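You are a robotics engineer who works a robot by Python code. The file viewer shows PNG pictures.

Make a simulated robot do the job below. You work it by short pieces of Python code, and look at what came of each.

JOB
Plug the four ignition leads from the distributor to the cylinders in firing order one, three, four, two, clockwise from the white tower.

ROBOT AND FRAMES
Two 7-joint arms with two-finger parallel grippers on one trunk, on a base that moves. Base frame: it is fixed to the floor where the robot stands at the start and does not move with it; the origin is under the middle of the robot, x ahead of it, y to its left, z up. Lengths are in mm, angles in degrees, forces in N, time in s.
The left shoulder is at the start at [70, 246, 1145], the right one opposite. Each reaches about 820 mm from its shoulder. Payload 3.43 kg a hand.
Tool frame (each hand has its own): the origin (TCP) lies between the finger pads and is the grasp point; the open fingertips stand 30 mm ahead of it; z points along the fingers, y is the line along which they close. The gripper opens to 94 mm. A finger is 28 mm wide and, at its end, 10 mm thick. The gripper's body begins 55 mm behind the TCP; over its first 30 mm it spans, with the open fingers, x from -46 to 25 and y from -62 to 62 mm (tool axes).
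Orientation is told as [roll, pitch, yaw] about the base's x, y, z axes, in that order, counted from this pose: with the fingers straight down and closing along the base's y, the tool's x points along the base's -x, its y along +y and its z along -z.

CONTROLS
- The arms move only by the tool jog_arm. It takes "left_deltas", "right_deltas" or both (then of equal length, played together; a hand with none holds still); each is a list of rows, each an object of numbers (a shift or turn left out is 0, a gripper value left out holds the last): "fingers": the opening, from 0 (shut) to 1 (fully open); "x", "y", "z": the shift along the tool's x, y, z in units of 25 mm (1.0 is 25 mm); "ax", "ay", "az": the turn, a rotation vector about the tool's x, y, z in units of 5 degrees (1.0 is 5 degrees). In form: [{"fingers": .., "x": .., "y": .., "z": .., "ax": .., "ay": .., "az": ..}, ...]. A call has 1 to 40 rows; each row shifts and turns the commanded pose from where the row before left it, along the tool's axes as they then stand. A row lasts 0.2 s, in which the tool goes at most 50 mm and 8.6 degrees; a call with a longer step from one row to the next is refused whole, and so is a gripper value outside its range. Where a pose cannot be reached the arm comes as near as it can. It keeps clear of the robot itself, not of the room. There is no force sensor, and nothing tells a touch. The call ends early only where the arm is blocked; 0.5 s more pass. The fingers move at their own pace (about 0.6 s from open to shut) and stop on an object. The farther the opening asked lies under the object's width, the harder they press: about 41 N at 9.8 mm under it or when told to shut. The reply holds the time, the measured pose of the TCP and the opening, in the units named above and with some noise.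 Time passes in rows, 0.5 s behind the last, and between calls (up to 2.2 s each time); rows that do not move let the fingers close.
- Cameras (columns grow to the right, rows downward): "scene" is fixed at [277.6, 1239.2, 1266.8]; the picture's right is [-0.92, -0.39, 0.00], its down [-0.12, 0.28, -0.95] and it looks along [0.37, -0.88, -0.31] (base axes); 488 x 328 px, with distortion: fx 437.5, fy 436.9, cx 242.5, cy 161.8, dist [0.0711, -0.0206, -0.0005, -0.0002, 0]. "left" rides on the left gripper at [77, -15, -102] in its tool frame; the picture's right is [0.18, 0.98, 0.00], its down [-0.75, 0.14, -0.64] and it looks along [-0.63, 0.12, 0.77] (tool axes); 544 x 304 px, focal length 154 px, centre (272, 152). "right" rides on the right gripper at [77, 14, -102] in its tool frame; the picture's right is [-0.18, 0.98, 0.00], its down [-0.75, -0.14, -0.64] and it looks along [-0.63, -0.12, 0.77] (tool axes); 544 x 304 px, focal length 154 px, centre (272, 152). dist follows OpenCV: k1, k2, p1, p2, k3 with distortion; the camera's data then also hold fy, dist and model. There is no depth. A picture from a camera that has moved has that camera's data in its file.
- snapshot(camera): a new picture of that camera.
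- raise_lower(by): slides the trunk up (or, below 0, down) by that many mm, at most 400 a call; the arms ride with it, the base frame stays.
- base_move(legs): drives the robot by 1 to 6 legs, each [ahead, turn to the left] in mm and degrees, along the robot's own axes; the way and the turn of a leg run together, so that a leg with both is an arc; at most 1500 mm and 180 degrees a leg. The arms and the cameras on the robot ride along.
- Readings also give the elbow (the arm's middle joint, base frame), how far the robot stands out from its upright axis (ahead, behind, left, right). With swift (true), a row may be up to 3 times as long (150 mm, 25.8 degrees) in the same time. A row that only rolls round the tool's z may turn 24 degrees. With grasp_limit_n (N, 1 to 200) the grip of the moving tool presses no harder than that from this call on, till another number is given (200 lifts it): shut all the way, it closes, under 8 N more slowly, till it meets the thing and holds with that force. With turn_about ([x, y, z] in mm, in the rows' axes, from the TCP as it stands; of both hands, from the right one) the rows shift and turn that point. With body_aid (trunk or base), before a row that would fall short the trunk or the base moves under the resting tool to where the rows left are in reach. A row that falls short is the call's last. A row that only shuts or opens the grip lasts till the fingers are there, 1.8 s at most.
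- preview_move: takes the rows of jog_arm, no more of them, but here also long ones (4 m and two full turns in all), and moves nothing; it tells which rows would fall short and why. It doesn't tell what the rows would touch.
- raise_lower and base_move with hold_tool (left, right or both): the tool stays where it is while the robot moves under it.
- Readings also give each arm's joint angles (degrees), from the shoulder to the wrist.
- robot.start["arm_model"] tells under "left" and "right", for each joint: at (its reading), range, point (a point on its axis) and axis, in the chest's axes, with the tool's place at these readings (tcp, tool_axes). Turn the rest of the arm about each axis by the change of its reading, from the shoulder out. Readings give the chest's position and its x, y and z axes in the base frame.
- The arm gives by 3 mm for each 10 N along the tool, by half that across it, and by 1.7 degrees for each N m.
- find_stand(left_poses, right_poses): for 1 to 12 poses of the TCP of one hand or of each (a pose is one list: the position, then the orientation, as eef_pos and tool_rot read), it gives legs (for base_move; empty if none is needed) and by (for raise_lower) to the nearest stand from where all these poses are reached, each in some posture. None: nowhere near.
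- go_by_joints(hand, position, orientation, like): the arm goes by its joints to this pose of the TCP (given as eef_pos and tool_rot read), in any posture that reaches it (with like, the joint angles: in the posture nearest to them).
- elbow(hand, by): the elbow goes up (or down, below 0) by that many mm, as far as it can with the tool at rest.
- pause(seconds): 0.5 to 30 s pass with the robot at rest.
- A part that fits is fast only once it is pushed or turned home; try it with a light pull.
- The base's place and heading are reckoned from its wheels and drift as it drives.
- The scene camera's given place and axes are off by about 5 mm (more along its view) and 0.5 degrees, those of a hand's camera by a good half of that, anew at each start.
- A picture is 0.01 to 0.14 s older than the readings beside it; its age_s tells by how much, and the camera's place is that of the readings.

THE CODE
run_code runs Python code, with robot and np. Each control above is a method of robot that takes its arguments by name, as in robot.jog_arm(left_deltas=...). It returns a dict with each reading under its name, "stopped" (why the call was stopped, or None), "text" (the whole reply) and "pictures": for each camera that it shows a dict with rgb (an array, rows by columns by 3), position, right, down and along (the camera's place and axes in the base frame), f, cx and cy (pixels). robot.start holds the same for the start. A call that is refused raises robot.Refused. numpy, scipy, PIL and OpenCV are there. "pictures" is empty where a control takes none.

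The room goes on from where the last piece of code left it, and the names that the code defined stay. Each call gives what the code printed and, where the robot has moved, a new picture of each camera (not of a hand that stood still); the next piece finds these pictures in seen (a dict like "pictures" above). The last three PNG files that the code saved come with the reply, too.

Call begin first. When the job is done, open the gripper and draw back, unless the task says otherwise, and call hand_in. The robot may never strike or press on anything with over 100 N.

Request:
begin()

```text
The code runs in /workdir/runs/start0.
time_s: 0.0
left_eef_pos: [310.5, 434.4, 1163.7]
left_tool_rot: [-0.2, -0.3, 0.0]
left_grip_width: 93.9
left_joint angles: [68.8, 102.4, 146.7, 119.1, 39.4, 163.9, 130.9]
left_elbow: [38.2, 534.0, 1184.4]
right_eef_pos: [356.7, 36.3, 1178.8]
right_tool_rot: [0.1, 0.0, 0.0]
right_grip_width: 94.3
right_joint angles: [142.8, 12.8, 75.4, 96.6, 108.3, 103.7, -137.7]
right_elbow: [252.6, -282.8, 1371.8]
trunk travel left (down, up): [-725.0, 115.0]
robot x, y, heading: [-2.0, -0.6, -0.1]
stands out: [417.0, 272.0, 602.0, 344.0]
chest position: [-0.4, 0.1, 1145.4]
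chest axes: [[1.0, 0.0, -0.0001], [0.0, 1.0, -0.0002], [0.0001, 0.0002, 1.0]]
at 0 s; pictures: scene, right, left
```

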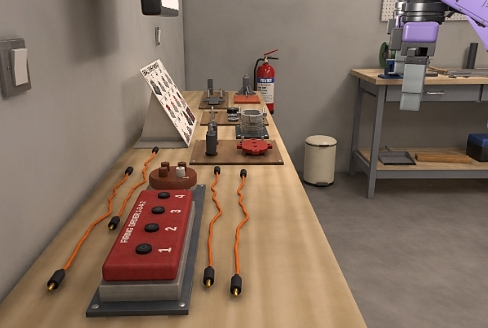

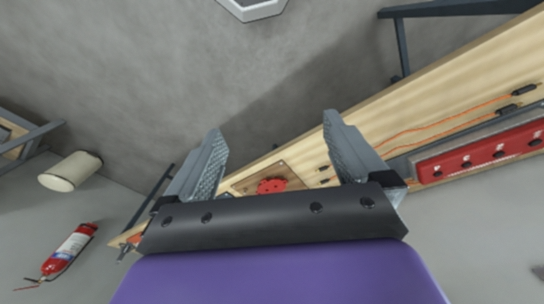

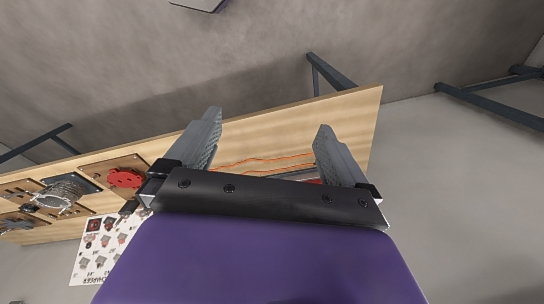

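```python
import pprint, cv2
from PIL import Image
s=robot.start
for k,v in s.items():
    if k!='pictures': print(k, ':', v)
for k,v in s['pictures'].items():
    print(k,{a:b for a,b in v.items() if a!='rgb'})
im=s['pictures']['scene']['rgb']
Image.fromarray(im[130:328,20:300]).resize((1400,990),Image.LANCZOS).save('a.png')
```

```text
stopped : None
text : time_s: 0.0
left_eef_pos: [310.5, 434.4, 1163.7]
left_tool_rot: [-0.2, -0.3, 0.0]
left_grip_width: 93.9
left_joint angles: [68.8, 102.4, 146.7, 119.1, 39.4, 163.9, 130.9]
left_elbow: [38.2, 534.0, 1184.4]
right_eef_pos: [356.7, 36.3, 1178.8]
right_tool_rot: [0.1, 0.0, 0.0]
right_grip_width: 94.3
right_joint angles: [142.8, 12.8, 75.4, 96.6, 108.3, 103.7, -137.7]
right_elbow: [252.6, -282.8, 1371.8]
trunk travel left (down, up): [-725.0, 115.0]
robot x, y, heading: [-2.0, -0.6, -0.1]
stands out: [417.0, 272.0, 602.0, 344.0]
chest position: [-0.4, 0.1, 1145.4]
chest axes: [[1.0, 0.0, -0.0001], [0.0, 1.0, -0.0002], [0.0001, 0.0002, 1.0]]
time_s : 0.0
left_eef_pos : [310.5, 434.4, 1163.7]
left_tool_rot : [-0.2, -0.3, 0.0]
left_grip_width : 93.9
left_joint angles : [68.8, 102.4, 146.7, 119.1, 39.4, 163.9, 130.9]
left_elbow : [38.2, 534.0, 1184.4]
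right_eef_pos : [356.7, 36.3, 1178.8]
right_tool_rot : [0.1, 0.0, 0.0]
right_grip_width : 94.3
right_joint angles : [142.8, 12.8, 75.4, 96.6, 108.3, 103.7, -137.7]
right_elbow : [252.6, -282.8, 1371.8]
trunk travel left (down, up) : [-725.0, 115.0]
robot x, y, heading : [-2.0, -0.6, -0.1]
stands out : [417.0, 272.0, 602.0, 344.0]
chest position : [-0.4, 0.1, 1145.4]
chest axes : [[1.0, 0.0, -0.0001], [0.0, 1.0, -0.0002], [0.0001, 0.0002, 1.0]]
arm_model : {'left': {'at': [68.82, 102.36, 146.67, 119.07, 39.44, 163.86, 130.88], 'range': [[-66.0, 170.0], [-23.0, 147.0], [-147.0, 147.0], [2.0, 144.0], [-164.0, 164.0], [-164.0, 164.0], [-172.0, 172.0]], 'point': [[69.9, 176.8, 0.1], [69.9, 246.0, 0.1], [52.6, 330.9, 6.9], [35.9, 532.4, 39.9], [127.7, 519.6, 101.1], [309.3, 435.0, 208.9], [309.5, 434.8, 153.9]], 'axis': [[0.0, -1.0, -0.0002], [0.3612, -0.0002, 0.9325], [0.1996, -0.9768, -0.0775], [0.5626, 0.179, -0.8071], [-0.7982, 0.372, -0.4739], [-0.657, 0.5674, 0.4964], [-0.0036, 0.0025, 1.0]], 'slides': [False, False, False, False, False, False, False], 'tcp': [309.9, 434.5, 18.9], 'tool_axes': [[-1.0, -0.0008, -0.0036], [-0.0008, 1.0, -0.0025], [0.0036, -0.0025, -1.0]]}, 'right': {'at': [142.76, 12.83, 75.36, 96.57, 108.31, 103.71, -137.67], 'range': [[-66.0, 170.0], [-23.0, 147.0], [-147.0, 147.0], [2.0, 144.0], [-164.0, 164.0], [-164.0, 164.0], [-172.0, 172.0]], 'point': [[69.9, -177.3, 0.0], [69.9, -246.5, 0.0], [121.1, -265.8, 67.4], [250.5, -282.9, 225.3], [297.0, -183.2, 240.7], [356.5, 35.7, 224.6], [356.6, 35.8, 169.6]], 'axis': [[0.0, -1.0, -0.0002], [0.7962, 0.0001, -0.6051], [0.59, -0.2222, 0.7762], [-0.7364, 0.2463, 0.6302], [0.2615, 0.9626, -0.0706], [-0.5825, 0.6412, -0.4996], [0.0009, 0.0017, -1.0]], 'slides': [False, False, False, False, False, False, False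], 'tcp': [356.7, 36.1, 34.6], 'tool_axes': [[-1.0, 0.0004, -0.0009], [0.0004, 1.0, 0.0017], [0.0009, 0.0017, -1.0]]}}
scene {'position': array([ 277.6, 1239.2, 1266.8]), 'right': array([-0.9193, -0.3935,  0.    ]), 'down': array([-0.1206,  0.2818, -0.9519]), 'along': array([ 0.3746, -0.875 , -0.3066]), 'f': 437.5, 'cx': 242.5, 'cy': 161.8, 'fy': 436.9, 'dist': array([ 0.0711, -0.0206, -0.0005, -0.0002,  0.    ]), 'model': 'radial', 'age_s': 0.046}
right {'position': array([ 279.3,   51.1, 1280.5]), 'right': array([0.1856, 0.9826, 0.0018]), 'down': array([ 0.753 , -0.1434,  0.6422]), 'along': array([ 0.6313, -0.1178, -0.7665]), 'f': 154.5, 'cx': 272.0, 'cy': 152.0, 'age_s': 0.024}
left {'position': array([ 231.8,  421.7, 1264.8]), 'right': array([-0.1862,  0.9826, -0.0026]), 'down': array([0.7499, 0.1439, 0.6457]), 'along': array([ 0.6348,  0.1182, -0.7636]), 'f': 154.5, 'cx': 272.0, 'cy': 152.0, 'age_s': 0.037}
at 0 s; pictures: a.png
```

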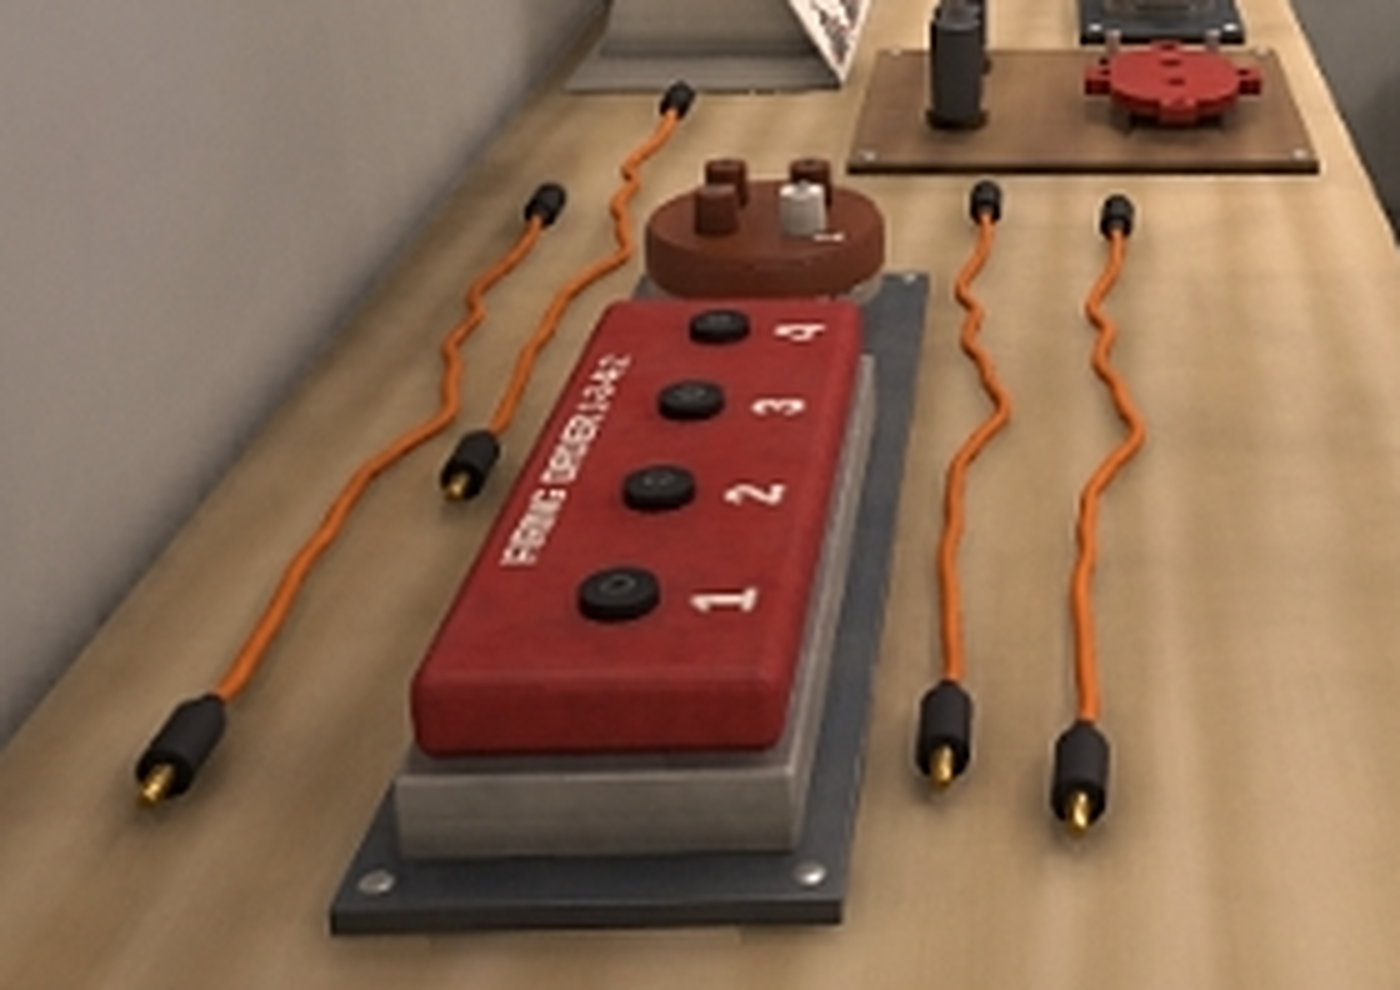

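```python
from scipy.spatial.transform import Rotation as Rot
np.set_printoptions(precision=2,suppress=True)
R0=np.diag([-1.,1,-1])
def rpy2R(r): return Rot.from_euler('xyz',r,degrees=True).as_matrix()@R0
def R2rpy(R): return Rot.from_matrix(R@R0.T).as_euler('xyz',degrees=True)
def ray(c,u,v):
    if 'dist' in c:
        K=np.array([[c['f'],0,c['cx']],[0,c['fy'],c['cy']],[0,0,1]])
        x,y=cv2.undistortPoints(np.array([[[u,v]]],float),K,np.array(c['dist']))[0,0]
    else: x,y=(u-c['cx'])/c['f'],(v-c['cy'])/c['f']
    d=x*c['right']+y*c['down']+c['along']; return np.array(c['position']),d/np.linalg.norm(d)
def proj(c,P):
    P=np.atleast_2d(P)-c['position']; X=np.stack([P@c['right'],P@c['down'],P@c['along']],1)
    if 'dist' in c:
        K=np.array([[c['f'],0,c['cx']],[0,c['fy'],c['cy']],[0,0,1]])
        return cv2.projectPoints(X,np.zeros(3),np.zeros(3),K,np.array(c['dist']))[0][:,0]
    return X[:,:2]/X[:,2:]*c['f']+[c['cx'],c['cy']]
def onz(c,u,v,z):
    o,d=ray(c,u,v); return o+d*(z-o[2])/d[2]
def tri(obs):
    A=np.zeros((3,3));b=np.zeros(3)
    for c,u,v in obs:
        o,d=ray(c,u,v);M=np.eye(3)-np.outer(d,d);A+=M;b+=M@o
    P=np.linalg.solve(A,b)
    return P,[np.round(proj(c,P)[0]-[u,v],1) for c,u,v in obs]
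def crop(c,u0,v0,u1,v1,name,k=None,marks=None,grid=True):
    im=c['rgb'] if isinstance(c,dict) else c
    if k is None: k=max(1,int(min(1400/(u1-u0),1000/(v1-v0))))
    M=np.array([[k,0,-u0*k+ (k-1)/2],[0,k,-v0*k+(k-1)/2]],float)
    o=cv2.warpAffine(np.ascontiguousarray(im),M,((u1-u0)*k,(v1-v0)*k),flags=cv2.INTER_CUBIC)
    if grid:
        st=10 if k>=5 else 20
        for u in range((u0//st+1)*st,u1,st):
            x=int((u-u0)*k+(k-1)/2);cv2.line(o,(x,0),(x,8),(0,255,255),1);cv2.putText(o,str(u),(x-12,20),0,0.4,(0,255,255),1)
        for v in range((v0//st+1)*st,v1,st):
            y=int((v-v0)*k+(k-1)/2);cv2.line(o,(0,y),(8,y),(0,255,255),1);cv2.putText(o,str(v),(10,y+4),0,0.4,(0,255,255),1)
    if marks is not None:
        for u,v in marks:
            cv2.drawMarker(o,(int(round((u-u0)*k+(k-1)/2)),int(round((v-v0)*k+(k-1)/2))),(0,255,0),cv2.MARKER_CROSS,9,1)
    Image.fromarray(o).save(name)
P0=s['pictures']
crop(P0['right'],380,60,544,200,'a.png')
crop(P0['right'],220,130,360,210,'b.png')
crop(P0['left'],0,70,400,290,'c.png')
```

```text
at 0 s; pictures: a.png, b.png, c.png
```

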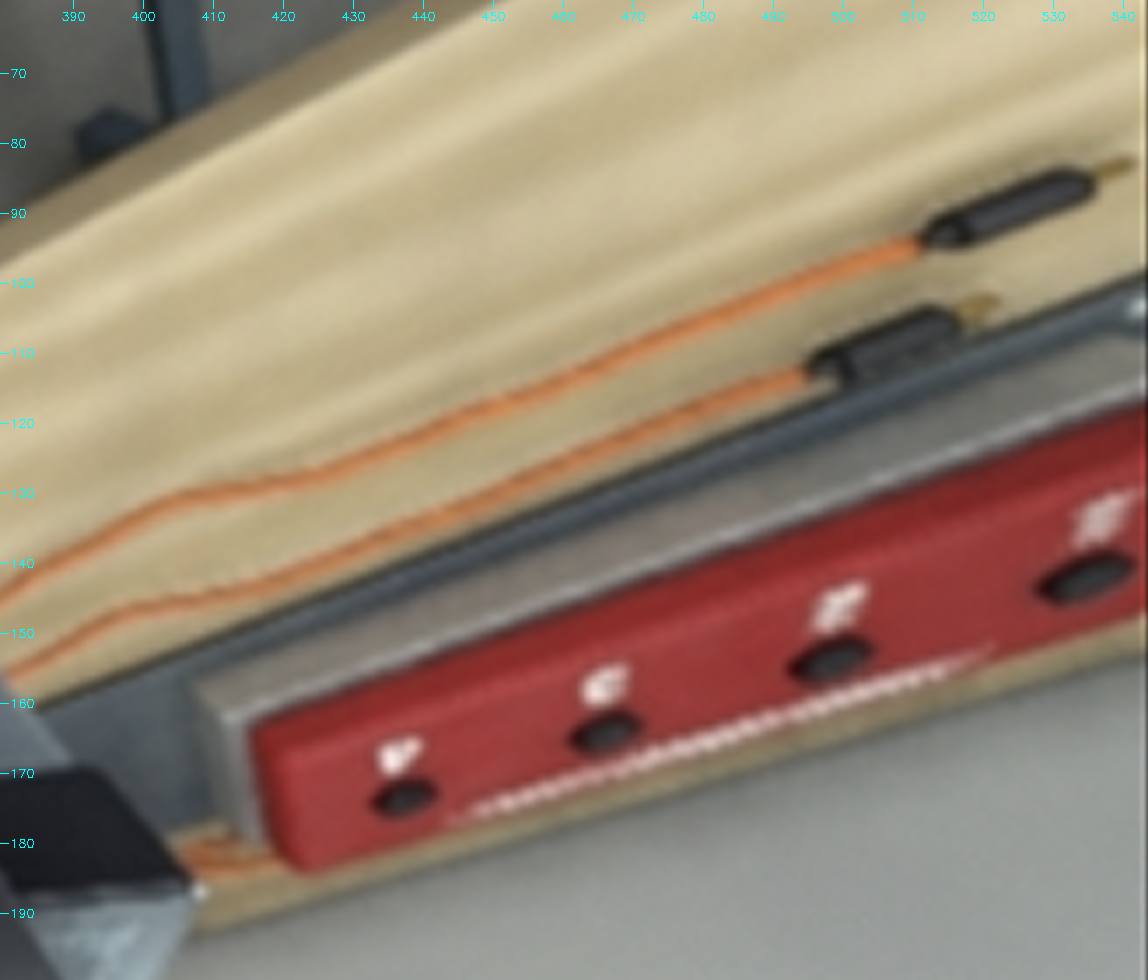

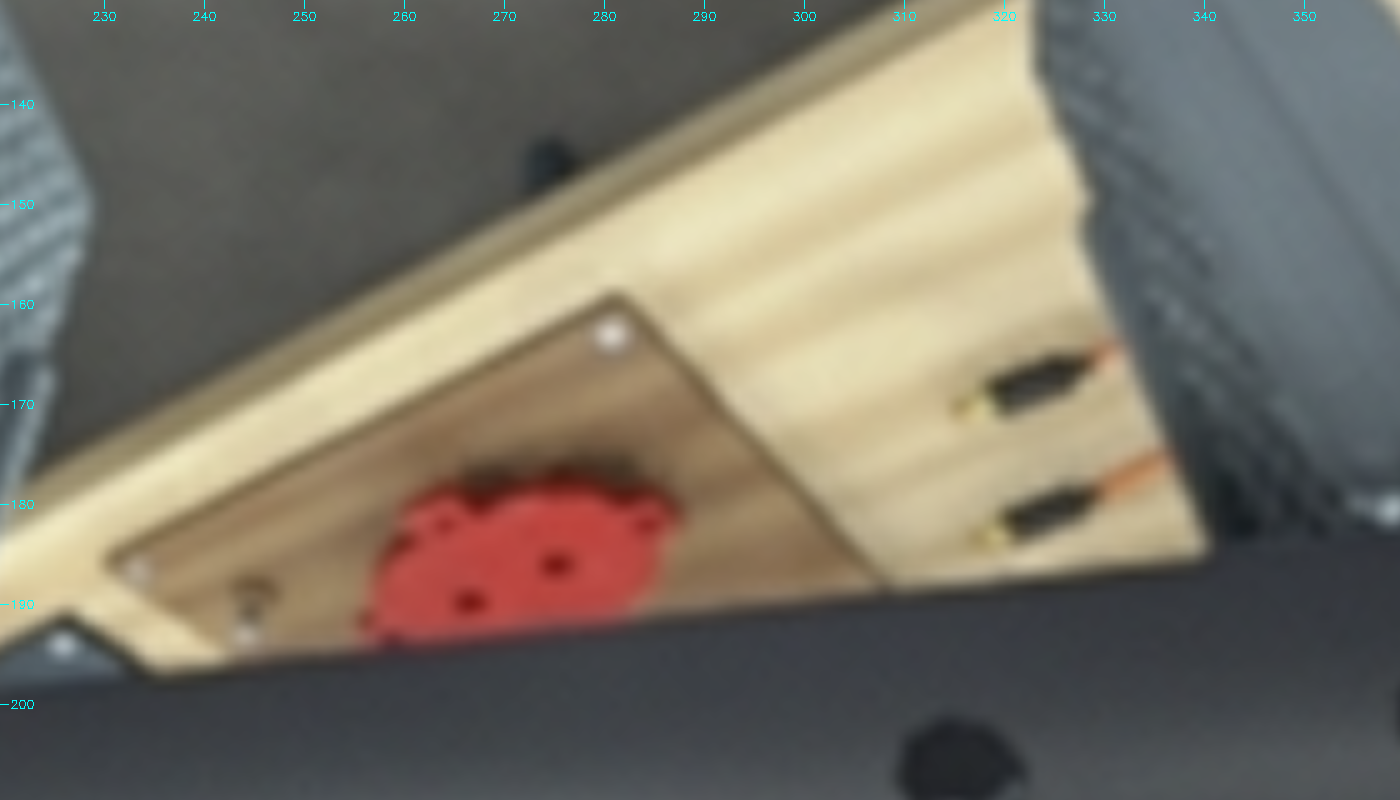

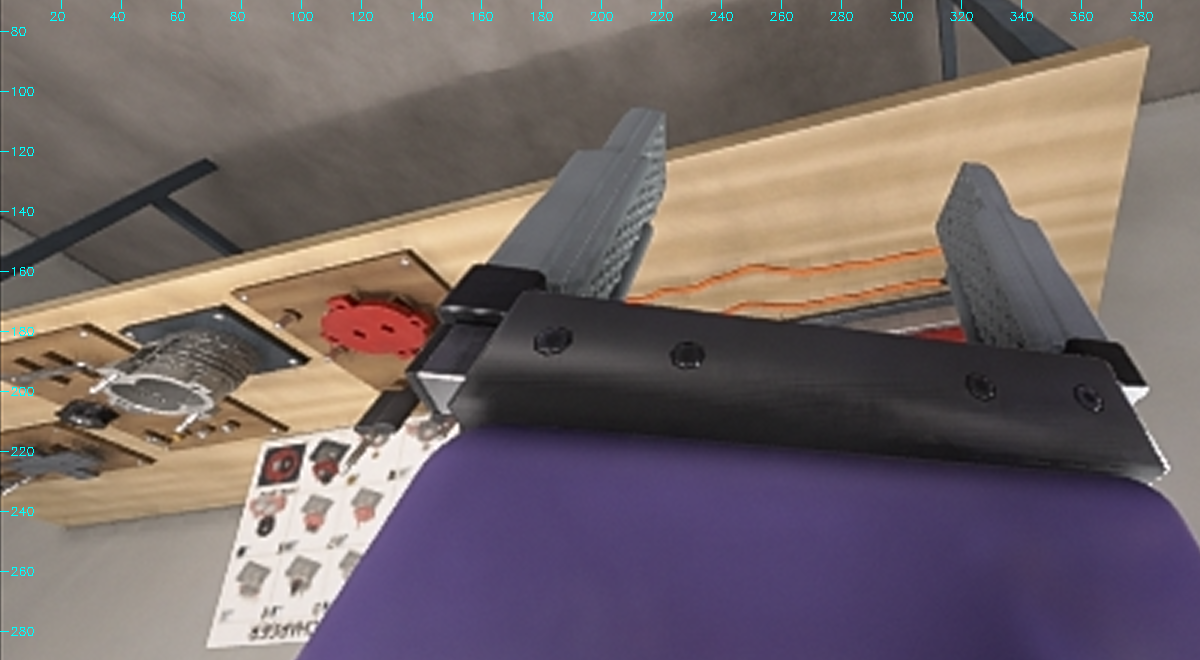

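```python
S,Rc,Lc=P0['scene'],P0['right'],P0['left']
def sp(x,y): return 20+(x+0.5)/5-0.5,130+(y+0.5)/5-0.5
for n,a,b in [('c1',(618,585),(535,142.5)),('c2',(658,482),(498.5,154)),('c3',(691,394),(466,164.5)),('c4',(719,321),(437.5,173.5)),
              ('tipA',(1078,825),(541,83)),('tipB',(942,780),(522,102.5)),('screw',(1300,154),(280.6,163)),('screw2',(808,874),(542,103.5))]:
    print(n,tri([(S,*sp(*a)),(Rc,*b)]))
print(tri([(S,*sp(1300,154)),(Rc,280.6,163),(Lc,134.5,156.7)]))
```

```text
c1 (array([668.36, 730.58, 928.82]), [array([-1.4, -1.8]), array([-0.5, -1.3])])
c2 (array([699.89, 662.78, 927.81]), [array([-1.2, -1.6]), array([-0.5, -1.2])])
c3 (array([732.02, 594.03, 927.52]), [array([-1.1, -1.5]), array([-0.4, -1.1])])
c4 (array([763.13, 526.33, 927.13]), [array([-0.9, -1.2]), array([-0.4, -0.9])])
tipA (array([520.88, 705.95, 863.87]), [array([-1.6, -1.3]), array([ 0.1, -1.3])])
tipB (array([571.47, 700.25, 863.84]), [array([-1.7, -1.5]), array([-0.1, -1.4])])
screw (array([682.12,   8.36, 858.18]), [array([-0.7, -0.8]), array([-0.1, -0.9])])
screw2 (array([585.91, 758.36, 863.39]), [array([-1.7, -1.6]), array([-0.1, -1.2])])
(array([682.48,   8.84, 858.18]), [array([-0.9, -0.7]), array([ 0. , -0.8]), array([-0.3, -0.2])])
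at 0 s; pictures: none, as the robot has not moved
```

```python
th=np.radians(24.9); A=np.array([np.cos(th),np.sin(th),0]);B=np.array([-np.sin(th),np.cos(th),0]);Z=np.array([0,0,1.])
RB=np.stack([A,B,Z],1)
def tb(P): return RB.T@np.array(P)
def fb(P): return RB@np.array(P,float)
for n,p,z in [('edge',(368,328),850),('edge',(290,158),850),('back',(0,300),850),('back',(130,150),850),
  ('A_l',sp(1082,775),858),('A_r',sp(1116,213),858),('B_l',sp(945,725),858),('B_r',sp(987,200),858),('C_l',sp(470,462),858),('C_r',sp(678,98),858),('D_l',sp(180,745),858),('D_r',sp(546,204),858),
  ('white',sp(802,190),935),('t',sp(716,191),935),('t',sp(727,164),935),('t',sp(810,164),935),('plate',sp(335,930),850),('plate',sp(840,920),850),('plate',sp(928,275),858),('sign',sp(565,92),850),('sign',sp(840,92),850),('board',sp(850,172),850),('board',sp(1318,172),850)]:
    print(n,tb(onz(S,*p,z)))
print(tb(onz(Lc,382,84,830)),tb(onz(Lc,380,88,850)),tb(onz(Lc,100,153,850)))
print([m for m in dir(robot) if not m.startswith('_')])
```

```text
edge [580.19 487.24 850.  ]
edge [ 581.94 -321.2   850.  ]
back [1130.86  401.39  850.  ]
back [1110.07 -427.45  850.  ]
A_l [765.49 388.98 858.  ]
A_r [ 737.42 -165.    858.  ]
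B_l [811.23 358.24 858.  ]
B_r [ 811.16 -190.08  858.  ]
C_l [1021.52  147.88  858.  ]
C_r [1022.35 -407.3   858.  ]
D_l [1062.61  358.94  858.  ]
D_r [1062.68 -190.77  858.  ]
white [892.1   18.03 935.  ]
t [932.5   18.28 935.  ]
t [933.06 -23.32 935.  ]
t [892.42 -22.11 935.  ]
plate [986.43 446.82 850.  ]
plate [838.48 449.03 850.  ]
plate [838.96 -69.21 858.  ]
sign [1106.45 -451.81  850.  ]
sign [ 918.73 -446.84  850.  ]
board [ 896.88 -269.1   850.  ]
board [ 610.9  -260.48  850.  ]
[584.08 538.35 830.  ] [584.52 523.64 850.  ] [ 583.99 -395.39  850.  ]
['Refused', 'start']
at 0 s; pictures: none, as the robot has not moved
```

```python
from scipy.optimize import least_squares
AM=robot.start['arm_model']
def rotm(k,t):
    K=np.array([[0,-k[2],k[1]],[k[2],0,-k[0]],[-k[1],k[0],0]]);return np.eye(3)+np.sin(t)*K+(1-np.cos(t))*K@K
MD={h:dict(at=np.array(AM[h]['at']),pt=np.array(AM[h]['point']),ax=np.array(AM[h]['axis'])/np.linalg.norm(AM[h]['axis'],axis=1)[:,None],rg=np.array(AM[h]['range']),tcp=np.array(AM[h]['tcp']),R=Rot.from_matrix(np.array(AM[h]['tool_axes']).T).as_matrix()) for h in AM}
def fk(h,q):
    m=MD[h];R=np.eye(3);t=np.zeros(3);pts=[];axs=[]
    for i in range(7):
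        pts.append(R@m['pt'][i]+t);axs.append(R@m['ax'][i])
        Ri=rotm(m['ax'][i],np.radians(q[i]-m['at'][i]))
        t=t+R@(m['pt'][i]-Ri@m['pt'][i]);R=R@Ri
    return R@m['tcp']+t,R@m['R'],np.array(pts),np.array(axs)
def ik(h,p,R,q0,it=60,center=0.0):
    m=MD[h];q=np.array(q0,float);lo,hi=m['rg'].T
    for i in range(it):
        pp,RR,pts,axs=fk(h,q)
        e=np.r_[(p-pp)/300,Rot.from_matrix(R@RR.T).as_rotvec()]
        J=np.vstack([np.cross(axs,pp-pts).T/300,axs.T])
        Ji=J.T@np.linalg.inv(J@J.T+1e-3*np.eye(6))
        dq=Ji@e
        if center and i<it-10:
            u=(q-(lo+hi)/2)/((hi-lo)/2);dq+=(np.eye(7)-Ji@J)@(-center*u**5)
        n=np.abs(dq).max()
        if n>0.4:dq*=0.4/n
        q=np.clip(q+np.degrees(dq),lo,hi)
        if not center and np.linalg.norm(e)<1e-3:break
    return q,np.linalg.norm(e)<5e-3
def margin(h,q):
    lo,hi=MD[h]['rg'].T;return np.minimum(q-lo,hi-q).min()
rng=np.random.default_rng(0)
def iks(h,p,R,n=10):
    out=[];lo,hi=MD[h]['rg'].T
    for i in range(n):
        q,ok=ik(h,p,R,rng.uniform(lo*0.7+hi*0.3,hi*0.7+lo*0.3),center=0.3)
        if ok and not any(np.abs(q-o).max()<25 for o in out): out.append(q)
    return sorted(out,key=lambda q:-margin(h,q))
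for h in MD: print(fk(h,np.zeros(7)))
ch=np.array([280,60,1200.])
tests=[('A_l',(765,389,880),(0,45,-90)),('D_l',(1062,359,880),(0,45,-90)),('C_l',(1021,148,880),(0,45,-90)),('A_r',(737,-165,880),(0,45,90)),('D_r',(1062,-190,880),(0,45,90)),('C_r',(1021,-407,880),(0,45,90)),
('c1',(914,381,980),(0,-45,0)),('c4',(914,156,980),(0,-45,0)),('dist',(914,0,980),(0,-45,0))]
for n,p,r in tests:
    for h in MD:
        sol=iks(h,np.array(p)-ch,rpy2R(r),6)
        print(n,h,[(np.round(q).astype(int).tolist(),np.round(fk(h,q)[2][3]+ch).astype(int).tolist()) for q in sol[:2]])
```

```text
(array([  70.08,  246.2 , -814.06]), array([[-1.,  0.,  0.],
       [ 0.,  1.,  0.],
       [-0.,  0., -1.]]), array([[  69.9 ,  176.8 ,    0.1 ],
       [  69.89,  246.  ,    0.11],
       [  69.97,  246.  ,  -86.8 ],
       [  40.4 ,  246.07, -289.52],
       [  70.07,  246.05, -396.56],
       [  70.1 ,  246.1 , -624.06],
       [  70.15,  246.15, -679.06]]), array([[ 0.  , -1.  , -0.  ],
       [ 1.  , -0.  ,  0.  ],
       [-0.  , -0.  ,  1.  ],
       [-0.  ,  1.  ,  0.  ],
       [-0.  , -0.  ,  1.  ],
       [ 0.  , -0.87,  0.5 ],
       [-0.  , -0.  ,  1.  ]]))
(array([  70.02, -246.17, -814.01]), array([[-1.,  0.,  0.],
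       [ 0.,  1.,  0.],
       [-0.,  0., -1.]]), array([[  69.9 , -177.3 ,    0.  ],
       [  69.91, -246.5 ,   -0.02],
       [  69.94, -246.49,  -86.84],
       [  40.33, -246.43, -289.55],
       [  70.01, -246.39, -396.6 ],
       [  70.08, -246.32, -624.01],
       [  70.04, -246.28, -679.01]]), array([[ 0.  , -1.  , -0.  ],
       [-1.  , -0.  , -0.  ],
       [ 0.  ,  0.  , -1.  ],
       [ 0.  ,  1.  ,  0.  ],
       [ 0.  ,  0.  , -1.  ],
       [ 0.  , -0.87, -0.5 ],
       [ 0.  ,  0.  , -1.  ]]))
A_l left [([95, 39, 53, 97, 27, 118, 114], [590, 471, 1201]), ([115, 14, 19, 97, -62, -81, 1], [619, 364, 1296])]
A_l right []
D_l left []
D_l right []
C_l left []
C_l right []
A_r left [([71, -1, 81, 70, 85, 39, -38], [622, 272, 1103]), ([98, -15, 44, 70, 9, -17, 106], [624, 211, 1219])]
A_r right [([97, 23, 51, 98, 39, 119, 125], [626, -278, 1213]), ([110, 8, 33, 98, -54, -95, 15], [630, -212, 1276])]
D_r left []
D_r right []
C_r left []
C_r right []
c1 left [([113, 58, 48, 101, 42, 42, -124], [516, 540, 1248]), ([135, 17, 0, 101, -3, 13, -20], [567, 391, 1374])]
c1 right []
c4 left [([106, 26, 56, 96, 35, 61, -104], [615, 410, 1261]), ([125, 5, 29, 96, 52, 37, -77], [601, 319, 1347])]
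c4 right [([96, -6, 66, 66, 38, 72, -111], [635, -129, 1218])]
dist left [([96, 1, 67, 74, -106, -72, 110], [640, 286, 1221]), ([102, -1, 60, 74, 42, 67, -105], [636, 274, 1245])]
dist right [([114, 14, 47, 92, 44, 54, -94], [621, -234, 1296])]
at 0 s; pictures: none, as the robot has not moved
```

```python
last=dict(robot.start)
def upd(r):
    global last
    for k,v in r.items():
        if k not in('pictures','text'): last[k]=v
    if r.get('stopped'): print('STOPPED:',r['stopped'])
    return r
def pose(h):  # bench frame
    return tb(last[h+'_eef_pos']),RB.T@rpy2R(last[h+'_tool_rot'])
def show(hs=('left','right')):
    for h in hs:
        p,R=pose(h);print(h,p.round(1),R2rpy(R).round(1),'grip',last[h+'_grip_width'],'q',np.round(last[h+'_joint angles']).astype(int).tolist(),'elb',tb(last[h+'_elbow']).round())
    print('chest',tb(last['chest position']).round(1),'hd',round(last['robot x, y, heading'][2]-24.9,1),'t',last['time_s'])
def mkrows(p0,Ra,p1,Rb,step=30,astep=7,n=None):
    rv=Rot.from_matrix(Ra.T@Rb).as_rotvec();d=np.array(p1,float)-p0
    if n is None:n=max(1,int(np.ceil(max(np.linalg.norm(d)/step,np.degrees(np.linalg.norm(rv))/astep))))
    rows=[];R=Ra.copy();dR=Rot.from_rotvec(rv/n).as_matrix();a=np.degrees(rv/n)/5
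    for i in range(n):
        t=R.T@d/n/25
        rows.append(dict(x=float(t[0]),y=float(t[1]),z=float(t[2]),ax=float(a[0]),ay=float(a[1]),az=float(a[2])));R=R@dR
    return rows
def asR(r,R):
    if r is None:return R
    r=np.array(r,float);return rpy2R(r) if r.ndim==1 else r
def path(h,wps,step=30,astep=7):
    p,R=pose(h);rows=[]
    for p1,r1 in wps:
        p1=p if p1 is None else np.array(p1,float);R1=asR(r1,R)
        rows+=mkrows(p,R,p1,R1,step,astep);p,R=p1,R1
    return rows
def play(h,rows,**kw):
    for i in range(0,len(rows),40):
        r=upd(robot.jog_arm(**{h+'_deltas':rows[i:i+40]},**kw))
        if r.get('stopped'):print(r['text']);break
    return r
def move(h,p=None,r=None,step=30,astep=7,f=None,**kw):
    rows=path(h,[(p,r)],step,astep)
    if f is not None:rows[0]['fingers']=f
    return play(h,rows,**kw)
def rel(h,d,step=10,**kw):
    p,R=pose(h);return play(h,mkrows(p,R,p+np.array(d,float),R,step),**kw)
def prev(h,wps):
    r=robot.preview_move(**{h+'_deltas':path(h,wps,60,15)});print(r['text']);return r
def tobench(c):
    c=dict(c)
    for k in('position','right','down','along'):c[k]=tb(c[k])
    return c
def snap(cam):
    r=robot.snapshot(camera=cam);upd(r);return tobench(r['pictures'][cam])
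r=upd(robot.base_move(legs=[[0,25],[130,0]]));print(r['text'])
show()
move('right',None,[0,35,0]);show()
```

```text
time_s: 2.7
left_eef_pos: [218.0, 576.8, 1164.4]
left_tool_rot: [-0.2, -0.4, 24.7]
left_grip_width: 93.9
left_joint angles: [68.7, 102.3, 146.9, 119.0, 39.3, 164.1, 130.8]
left_elbow: [-68.1, 550.6, 1183.0]
right_eef_pos: [424.6, 234.4, 1179.6]
right_tool_rot: [0.2, -0.2, 24.5]
right_grip_width: 94.3
right_joint angles: [142.8, 12.8, 75.4, 96.5, 108.3, 103.7, -137.6]
right_elbow: [464.3, -98.3, 1368.6]
trunk travel left (down, up): [-725.0, 115.0]
robot x, y, heading: [116.7, 52.6, 24.6]
stands out: [413.0, 272.0, 602.0, 344.0]
chest position: [117.7, 52.4, 1144.8]
chest axes: [[0.9097, 0.4152, 0.0026], [-0.4152, 0.9097, -0.0003], [-0.0025, -0.0009, 1.0]]
left [ 440.6  431.4 1164.4] [-0.2 -0.4 -0.2] grip 93.9 q [69, 102, 147, 119, 39, 164, 131] elb [ 170.  528. 1183.]
right [ 483.8   33.8 1179.6] [ 0.2 -0.2 -0.4] grip 94.3 q [143, 13, 75, 96, 108, 104, -138] elb [ 380. -285. 1369.]
chest [ 128.8   -2.  1144.8] hd -0.3 t 2.7
left [ 444.2  431.1 1163.6] [-0.2 -0.2 -0.3] grip 93.9 q [69, 102, 147, 119, 39, 164, 131] elb [ 170.  528. 1183.]
right [ 486.8   33.4 1178.5] [-0.1 35.1 -0.2] grip 94.3 q [130, 7, 72, 78, 116, 130, -160] elb [ 426. -257. 1325.]
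chest [ 131.4   -1.6 1145.2] hd -0.3 t 4.4
at 4 s; pictures: scene, right, left
```

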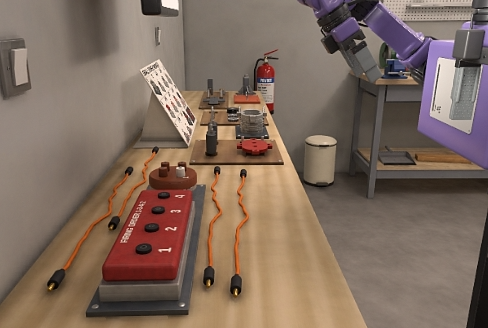

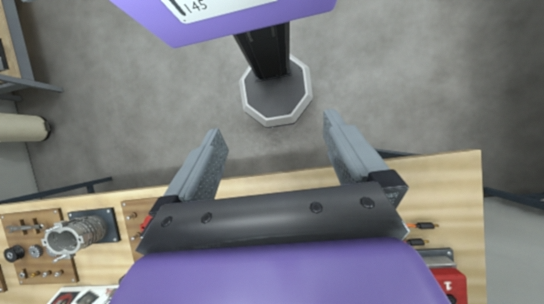

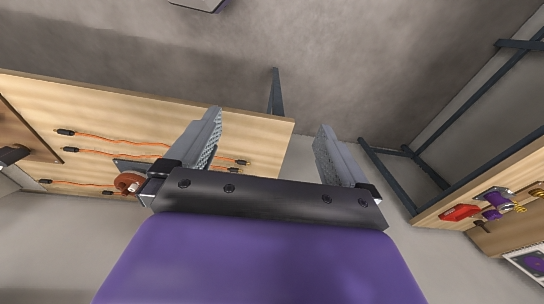

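```python
def S3(): return {k:tobench(v) for k,v in seen.items()}
V=S3()
print(tri([(V['scene'],417,137),(V['right'],175,46)]))
print('base',onz(V['right'],265,126,150),onz(V['right'],296,122,150),onz(V['right'],243,109,150))
print('leg',onz(V['left'],275,68,0),onz(V['right'],112,178,0),onz(V['right'],380,152,0))
L0=tobench(Lc);R00=tobench(Rc)
print(onz(L0,70,124,0),onz(L0,309,53,0),onz(R00,380,12,0),onz(R00,273,145,0),onz(R00,172,164,0))
print('edge',onz(V['right'],481,150,850),onz(V['right'],0,204,850),onz(V['left'],294,121,850))
crop(V['right'],0,0,544,304,'a.png',k=3)
crop(V['left'],0,0,544,304,'b.png',k=3)
```

```text
(array([ 240.74, -179.95,  955.28]), [array([ 2.7, -0.9]), array([0.8, 3.8])])
base [ 367.74 -112.95  150.  ] [375.92 117.97 150.  ] [ 215.77 -258.47  150.  ]
leg [620.12 480.67   0.  ] [  607.63 -1708.66     0.  ] [703.14 746.55   0.  ]
[  634.67 -1725.39     0.  ] [612.76 489.8    0.  ] [622.45 499.91   0.  ] [1077.32 -629.95    0.  ] [  622.09 -1736.87     0.  ]
edge [589.68 538.09 850.  ] [  564.81 -1078.61   850.  ] [579.96 521.69 850.  ]
at 4 s; pictures: a.png, b.png
```

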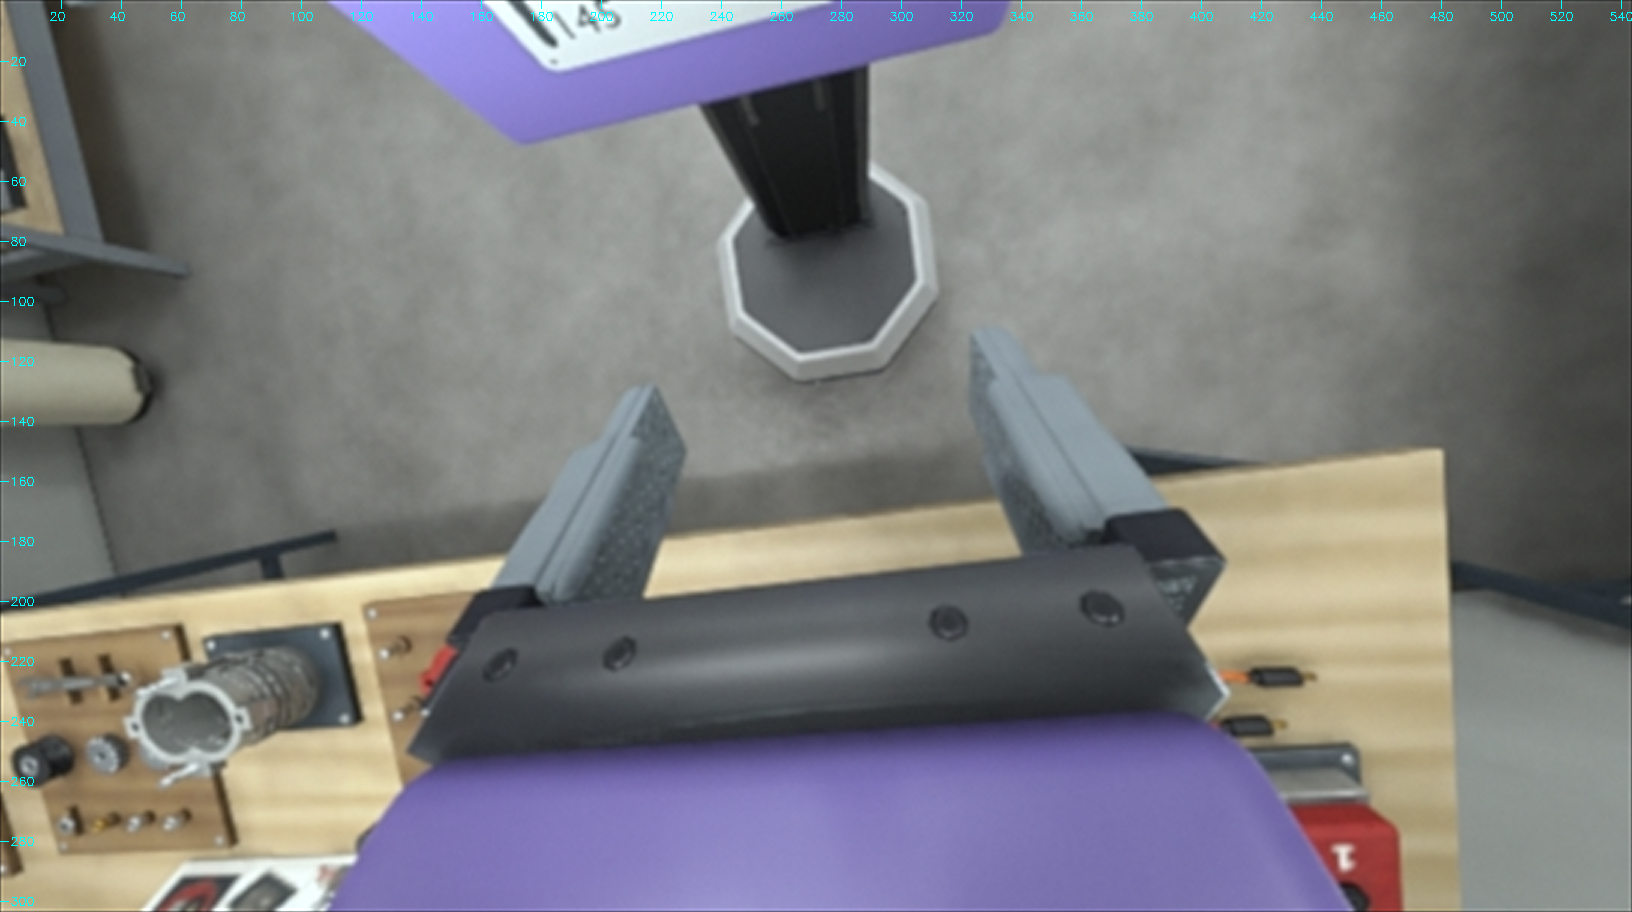

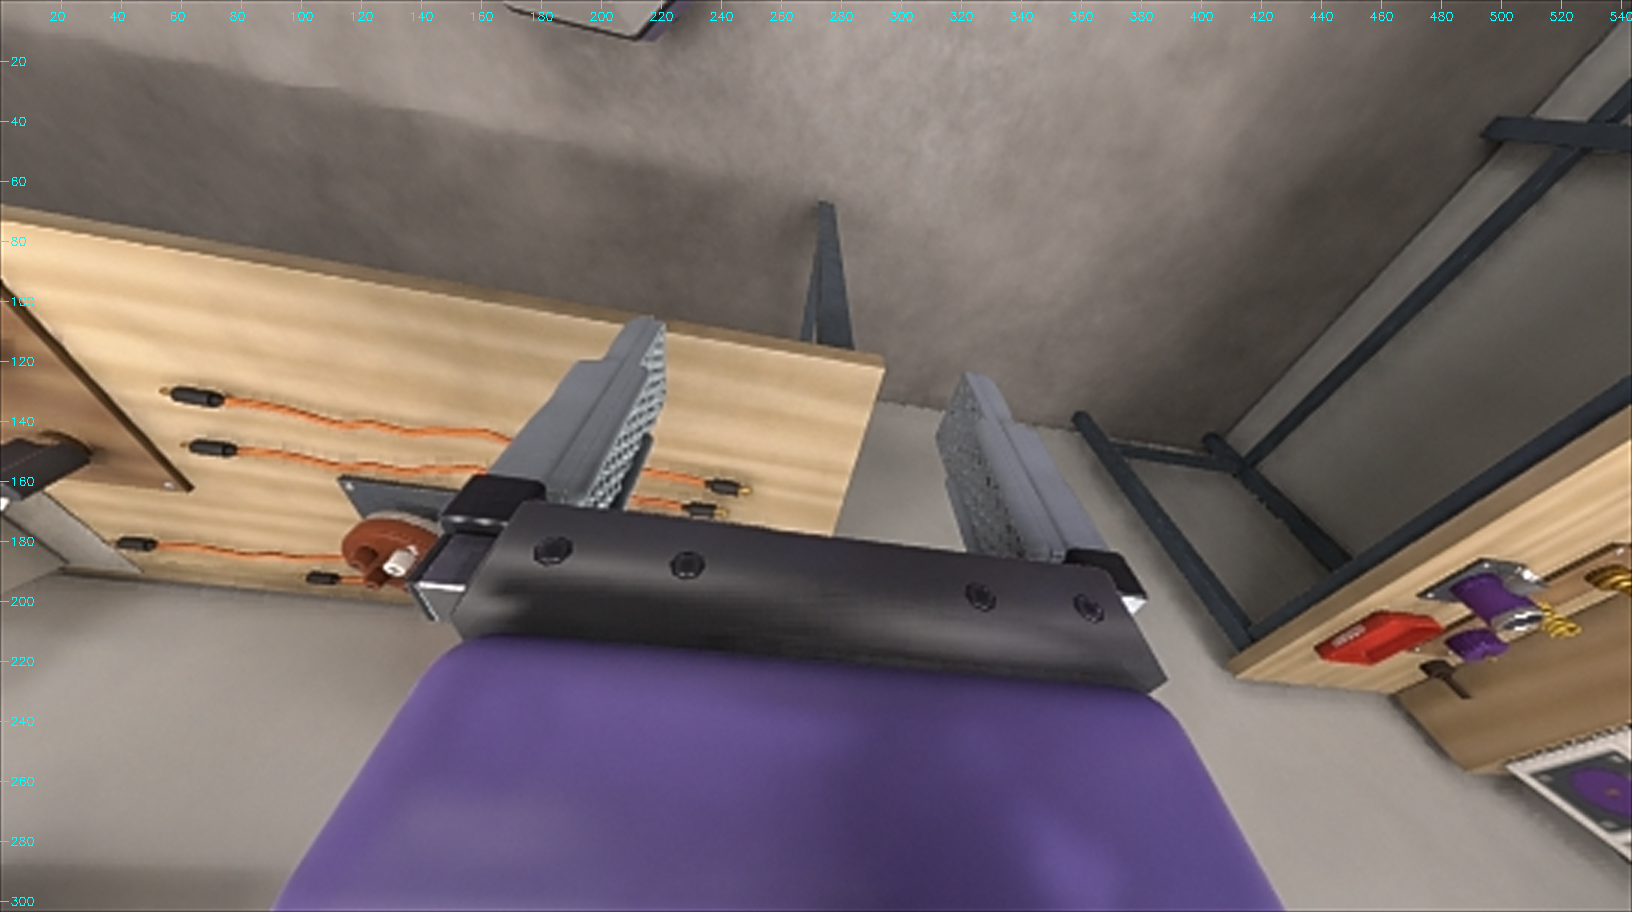

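```python
ch=np.array([420,60,1145.])
for n,p,r in tests:
    for h in MD:
        sol=iks(h,np.array(p)-ch,rpy2R(r),8)
        print(n,h,[(np.round(q).astype(int).tolist(),np.round(fk(h,q)[2][3]+ch).astype(int).tolist()) for q in sol[:2]])
```

```text
A_l left [([115, 49, 37, 132, 29, 123, 128], [682, 514, 1211]), ([130, 28, 21, 132, -67, -94, 23], [706, 434, 1292])]
A_l right [([74, -16, 82, 74, 62, 43, -8], [748, -77, 1066])]
D_l left [([90, 15, 59, 49, 36, 114, 89], [776, 356, 1132]), ([95, 11, 46, 49, -60, -107, -19], [779, 343, 1151])]
D_l right []
C_l left [([87, -17, 48, 28, -43, -125, -4], [759, 198, 1113])]
C_l right [([75, 9, 92, 54, 100, 61, -77], [771, -203, 1071]), ([98, 0, 45, 54, 12, -48, 108], [780, -167, 1163])]
A_r left [([93, -1, 67, 103, 57, 28, 24], [779, 274, 1148]), ([125, -22, 47, 103, 132, -12, 3], [714, 176, 1278])]
A_r right [([125, 11, 36, 130, -51, -95, 34], [740, -225, 1288]), ([106, 30, 51, 130, 41, 128, 142], [747, -311, 1199])]
D_r left []
D_r right [([94, 4, 45, 44, 55, 109, 93], [781, -185, 1144]), ([98, -1, 29, 44, -43, -102, -21], [780, -165, 1159])]
C_r left []
C_r right [([92, 42, 62, 67, 28, 106, 88], [723, -361, 1141]), ([112, 19, 11, 67, 84, 74, 104], [757, -274, 1221])]
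c1 left [([159, 1, -15, 134, -41, 27, 17], [621, 321, 1404]), ([81, 89, 93, 134, 31, 66, -140], [523, 595, 1142])]
c1 right []
c4 left [([143, 15, 36, 128, 45, 54, -72], [679, 363, 1359]), ([116, 38, 61, 128, 26, 83, -102], [718, 462, 1238])]
c4 right [([94, 4, 82, 100, 14, 106, -114], [780, -177, 1161]), ([97, 3, 79, 100, -97, -103, 134], [779, -174, 1177])]
dist left [([119, 3, 62, 106, -92, -81, 136], [750, 294, 1275]), ([119, 3, 62, 106, 42, 81, -91], [750, 293, 1275])]
dist right [([101, 34, 75, 124, -104, -96, 127], [742, -326, 1186]), ([128, 22, 51, 124, 38, 72, -87], [720, -273, 1301])]
at 4 s; pictures: none, as the robot has not moved
```

```python
r=upd(robot.base_move(legs=[[0,13],[288,0],[0,-12.7]]));print(r['text'])
show()
```

```text
time_s: 8.7
left_eef_pos: [448.2, 755.6, 1164.0]
left_tool_rot: [-0.2, -0.2, 24.8]
left_grip_width: 93.9
left_joint angles: [68.6, 102.3, 146.9, 119.0, 39.2, 164.1, 130.7]
left_elbow: [158.6, 727.4, 1186.3]
right_eef_pos: [658.3, 413.7, 1179.5]
right_tool_rot: [0.0, 35.2, 25.3]
right_grip_width: 94.3
right_joint angles: [129.9, 7.0, 72.1, 78.1, 115.9, 130.2, -160.0]
right_elbow: [730.3, 126.7, 1327.1]
trunk travel left (down, up): [-725.0, 115.0]
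robot x, y, heading: [351.8, 228.2, 24.9]
stands out: [526.0, 272.0, 602.0, 324.0]
chest position: [349.5, 230.0, 1143.6]
chest axes: [[0.9072, 0.4206, -0.0002], [-0.4206, 0.9072, -0.0005], [-0.0001, 0.0006, 1.0]]
left [ 724.7  496.7 1164. ] [-0.2 -0.2 -0.1] grip 93.9 q [69, 102, 147, 119, 39, 164, 131] elb [ 450.  593. 1186.]
right [ 771.3   98.1 1179.5] [-0.  35.2  0.4] grip 94.3 q [130, 7, 72, 78, 116, 130, -160] elb [ 716. -193. 1327.]
chest [ 413.9   61.5 1143.6] hd 0.0 t 8.7
at 9 s; pictures: scene, right, left
```

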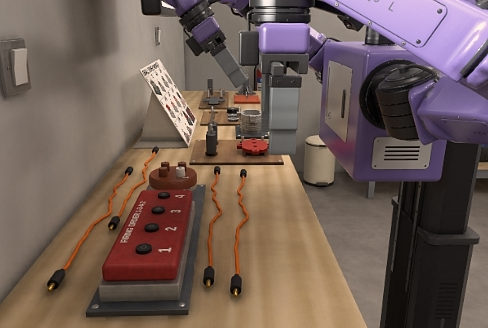

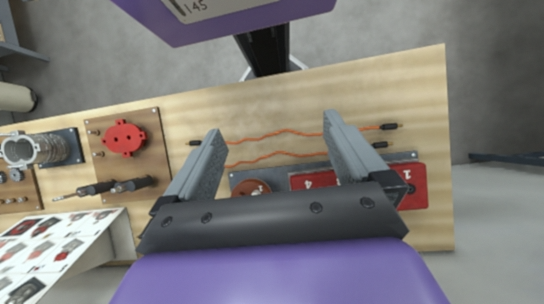

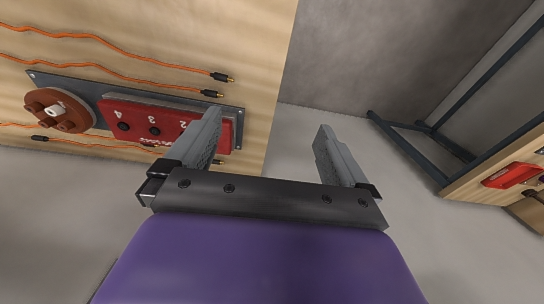

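```python
V=S3()
p,R=pose('left')
mk=proj(V['scene'],[p+R@np.array(x) for x in [(0,47,0),(14,47,30),(-14,47,30),(0,-47,0),(14,-47,30),(-14,-47,30),(25,62,-55),(-46,62,-55),(77,-15,-102)]])
crop(V['scene'],170,0,380,170,'a.png',marks=mk)
```

```text
at 9 s; pictures: a.png
```

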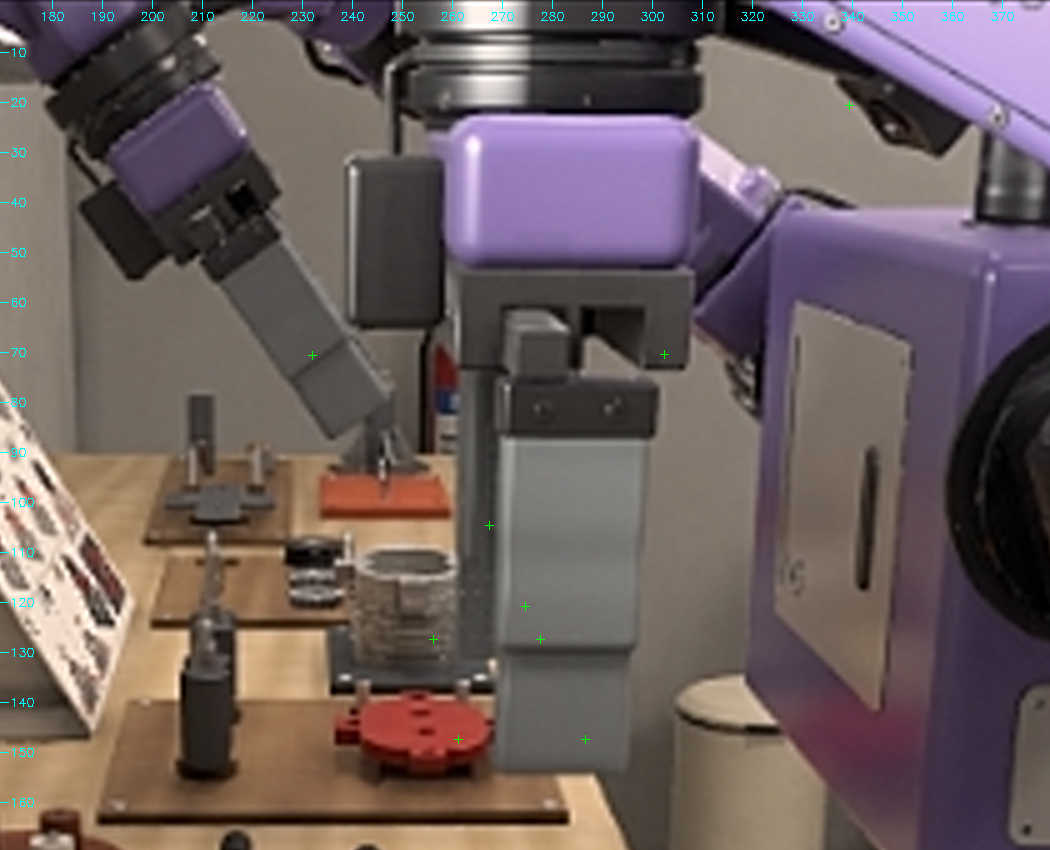

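```python
prev('right',[((900,0,1060),(0,0,0))])
prev('left',[((900,330,1060),(0,0,0))])
```

```text
every row is in reach
every row is in reach
at 9 s; pictures: scene
```

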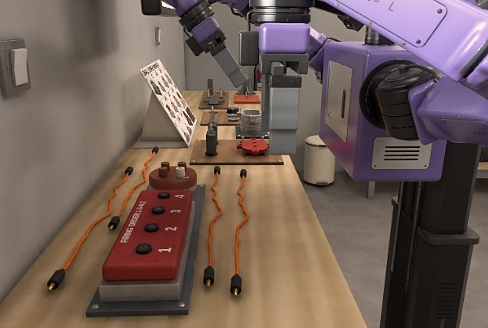

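```python
move('right',(900,0,1060),(0,0,0))
move('left',(900,330,1060),(0,0,0))
show()
```

```text
left [ 901.9  329.4 1060.9] [0.1 0.  0. ] grip 93.9 q [82, 57, 117, 104, 33, 144, 170] elb [ 665.  535. 1130.]
right [ 898.4   -0.4 1060. ] [-0.1 -0.1  0. ] grip 94.3 q [128, 23, 62, 95, 96, 93, -148] elb [ 712. -270. 1304.]
chest [ 414.8   61.1 1143.4] hd 0.0 t 13.5
at 14 s; pictures: scene, right, left
```

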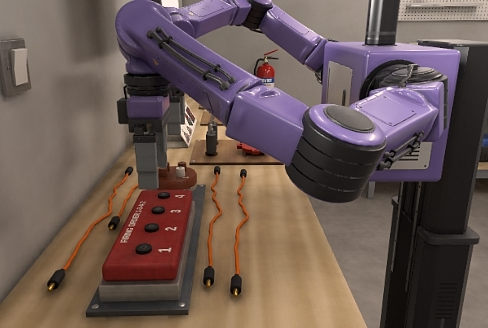

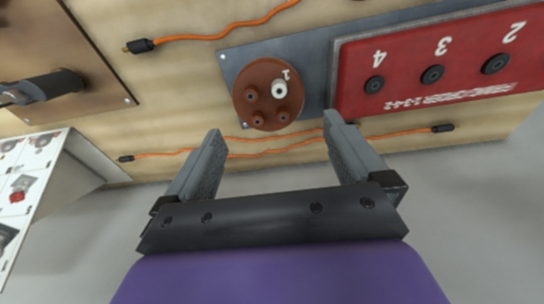

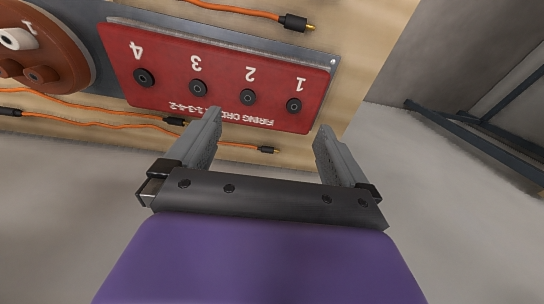

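```python
V1=S3()
crop(V1['right'],210,30,330,140,'a.png')
crop(V1['left'],120,10,345,130,'b.png')
crop(V1['left'],0,10,110,110,'c.png')
```

```text
at 14 s; pictures: a.png, b.png, c.png
```

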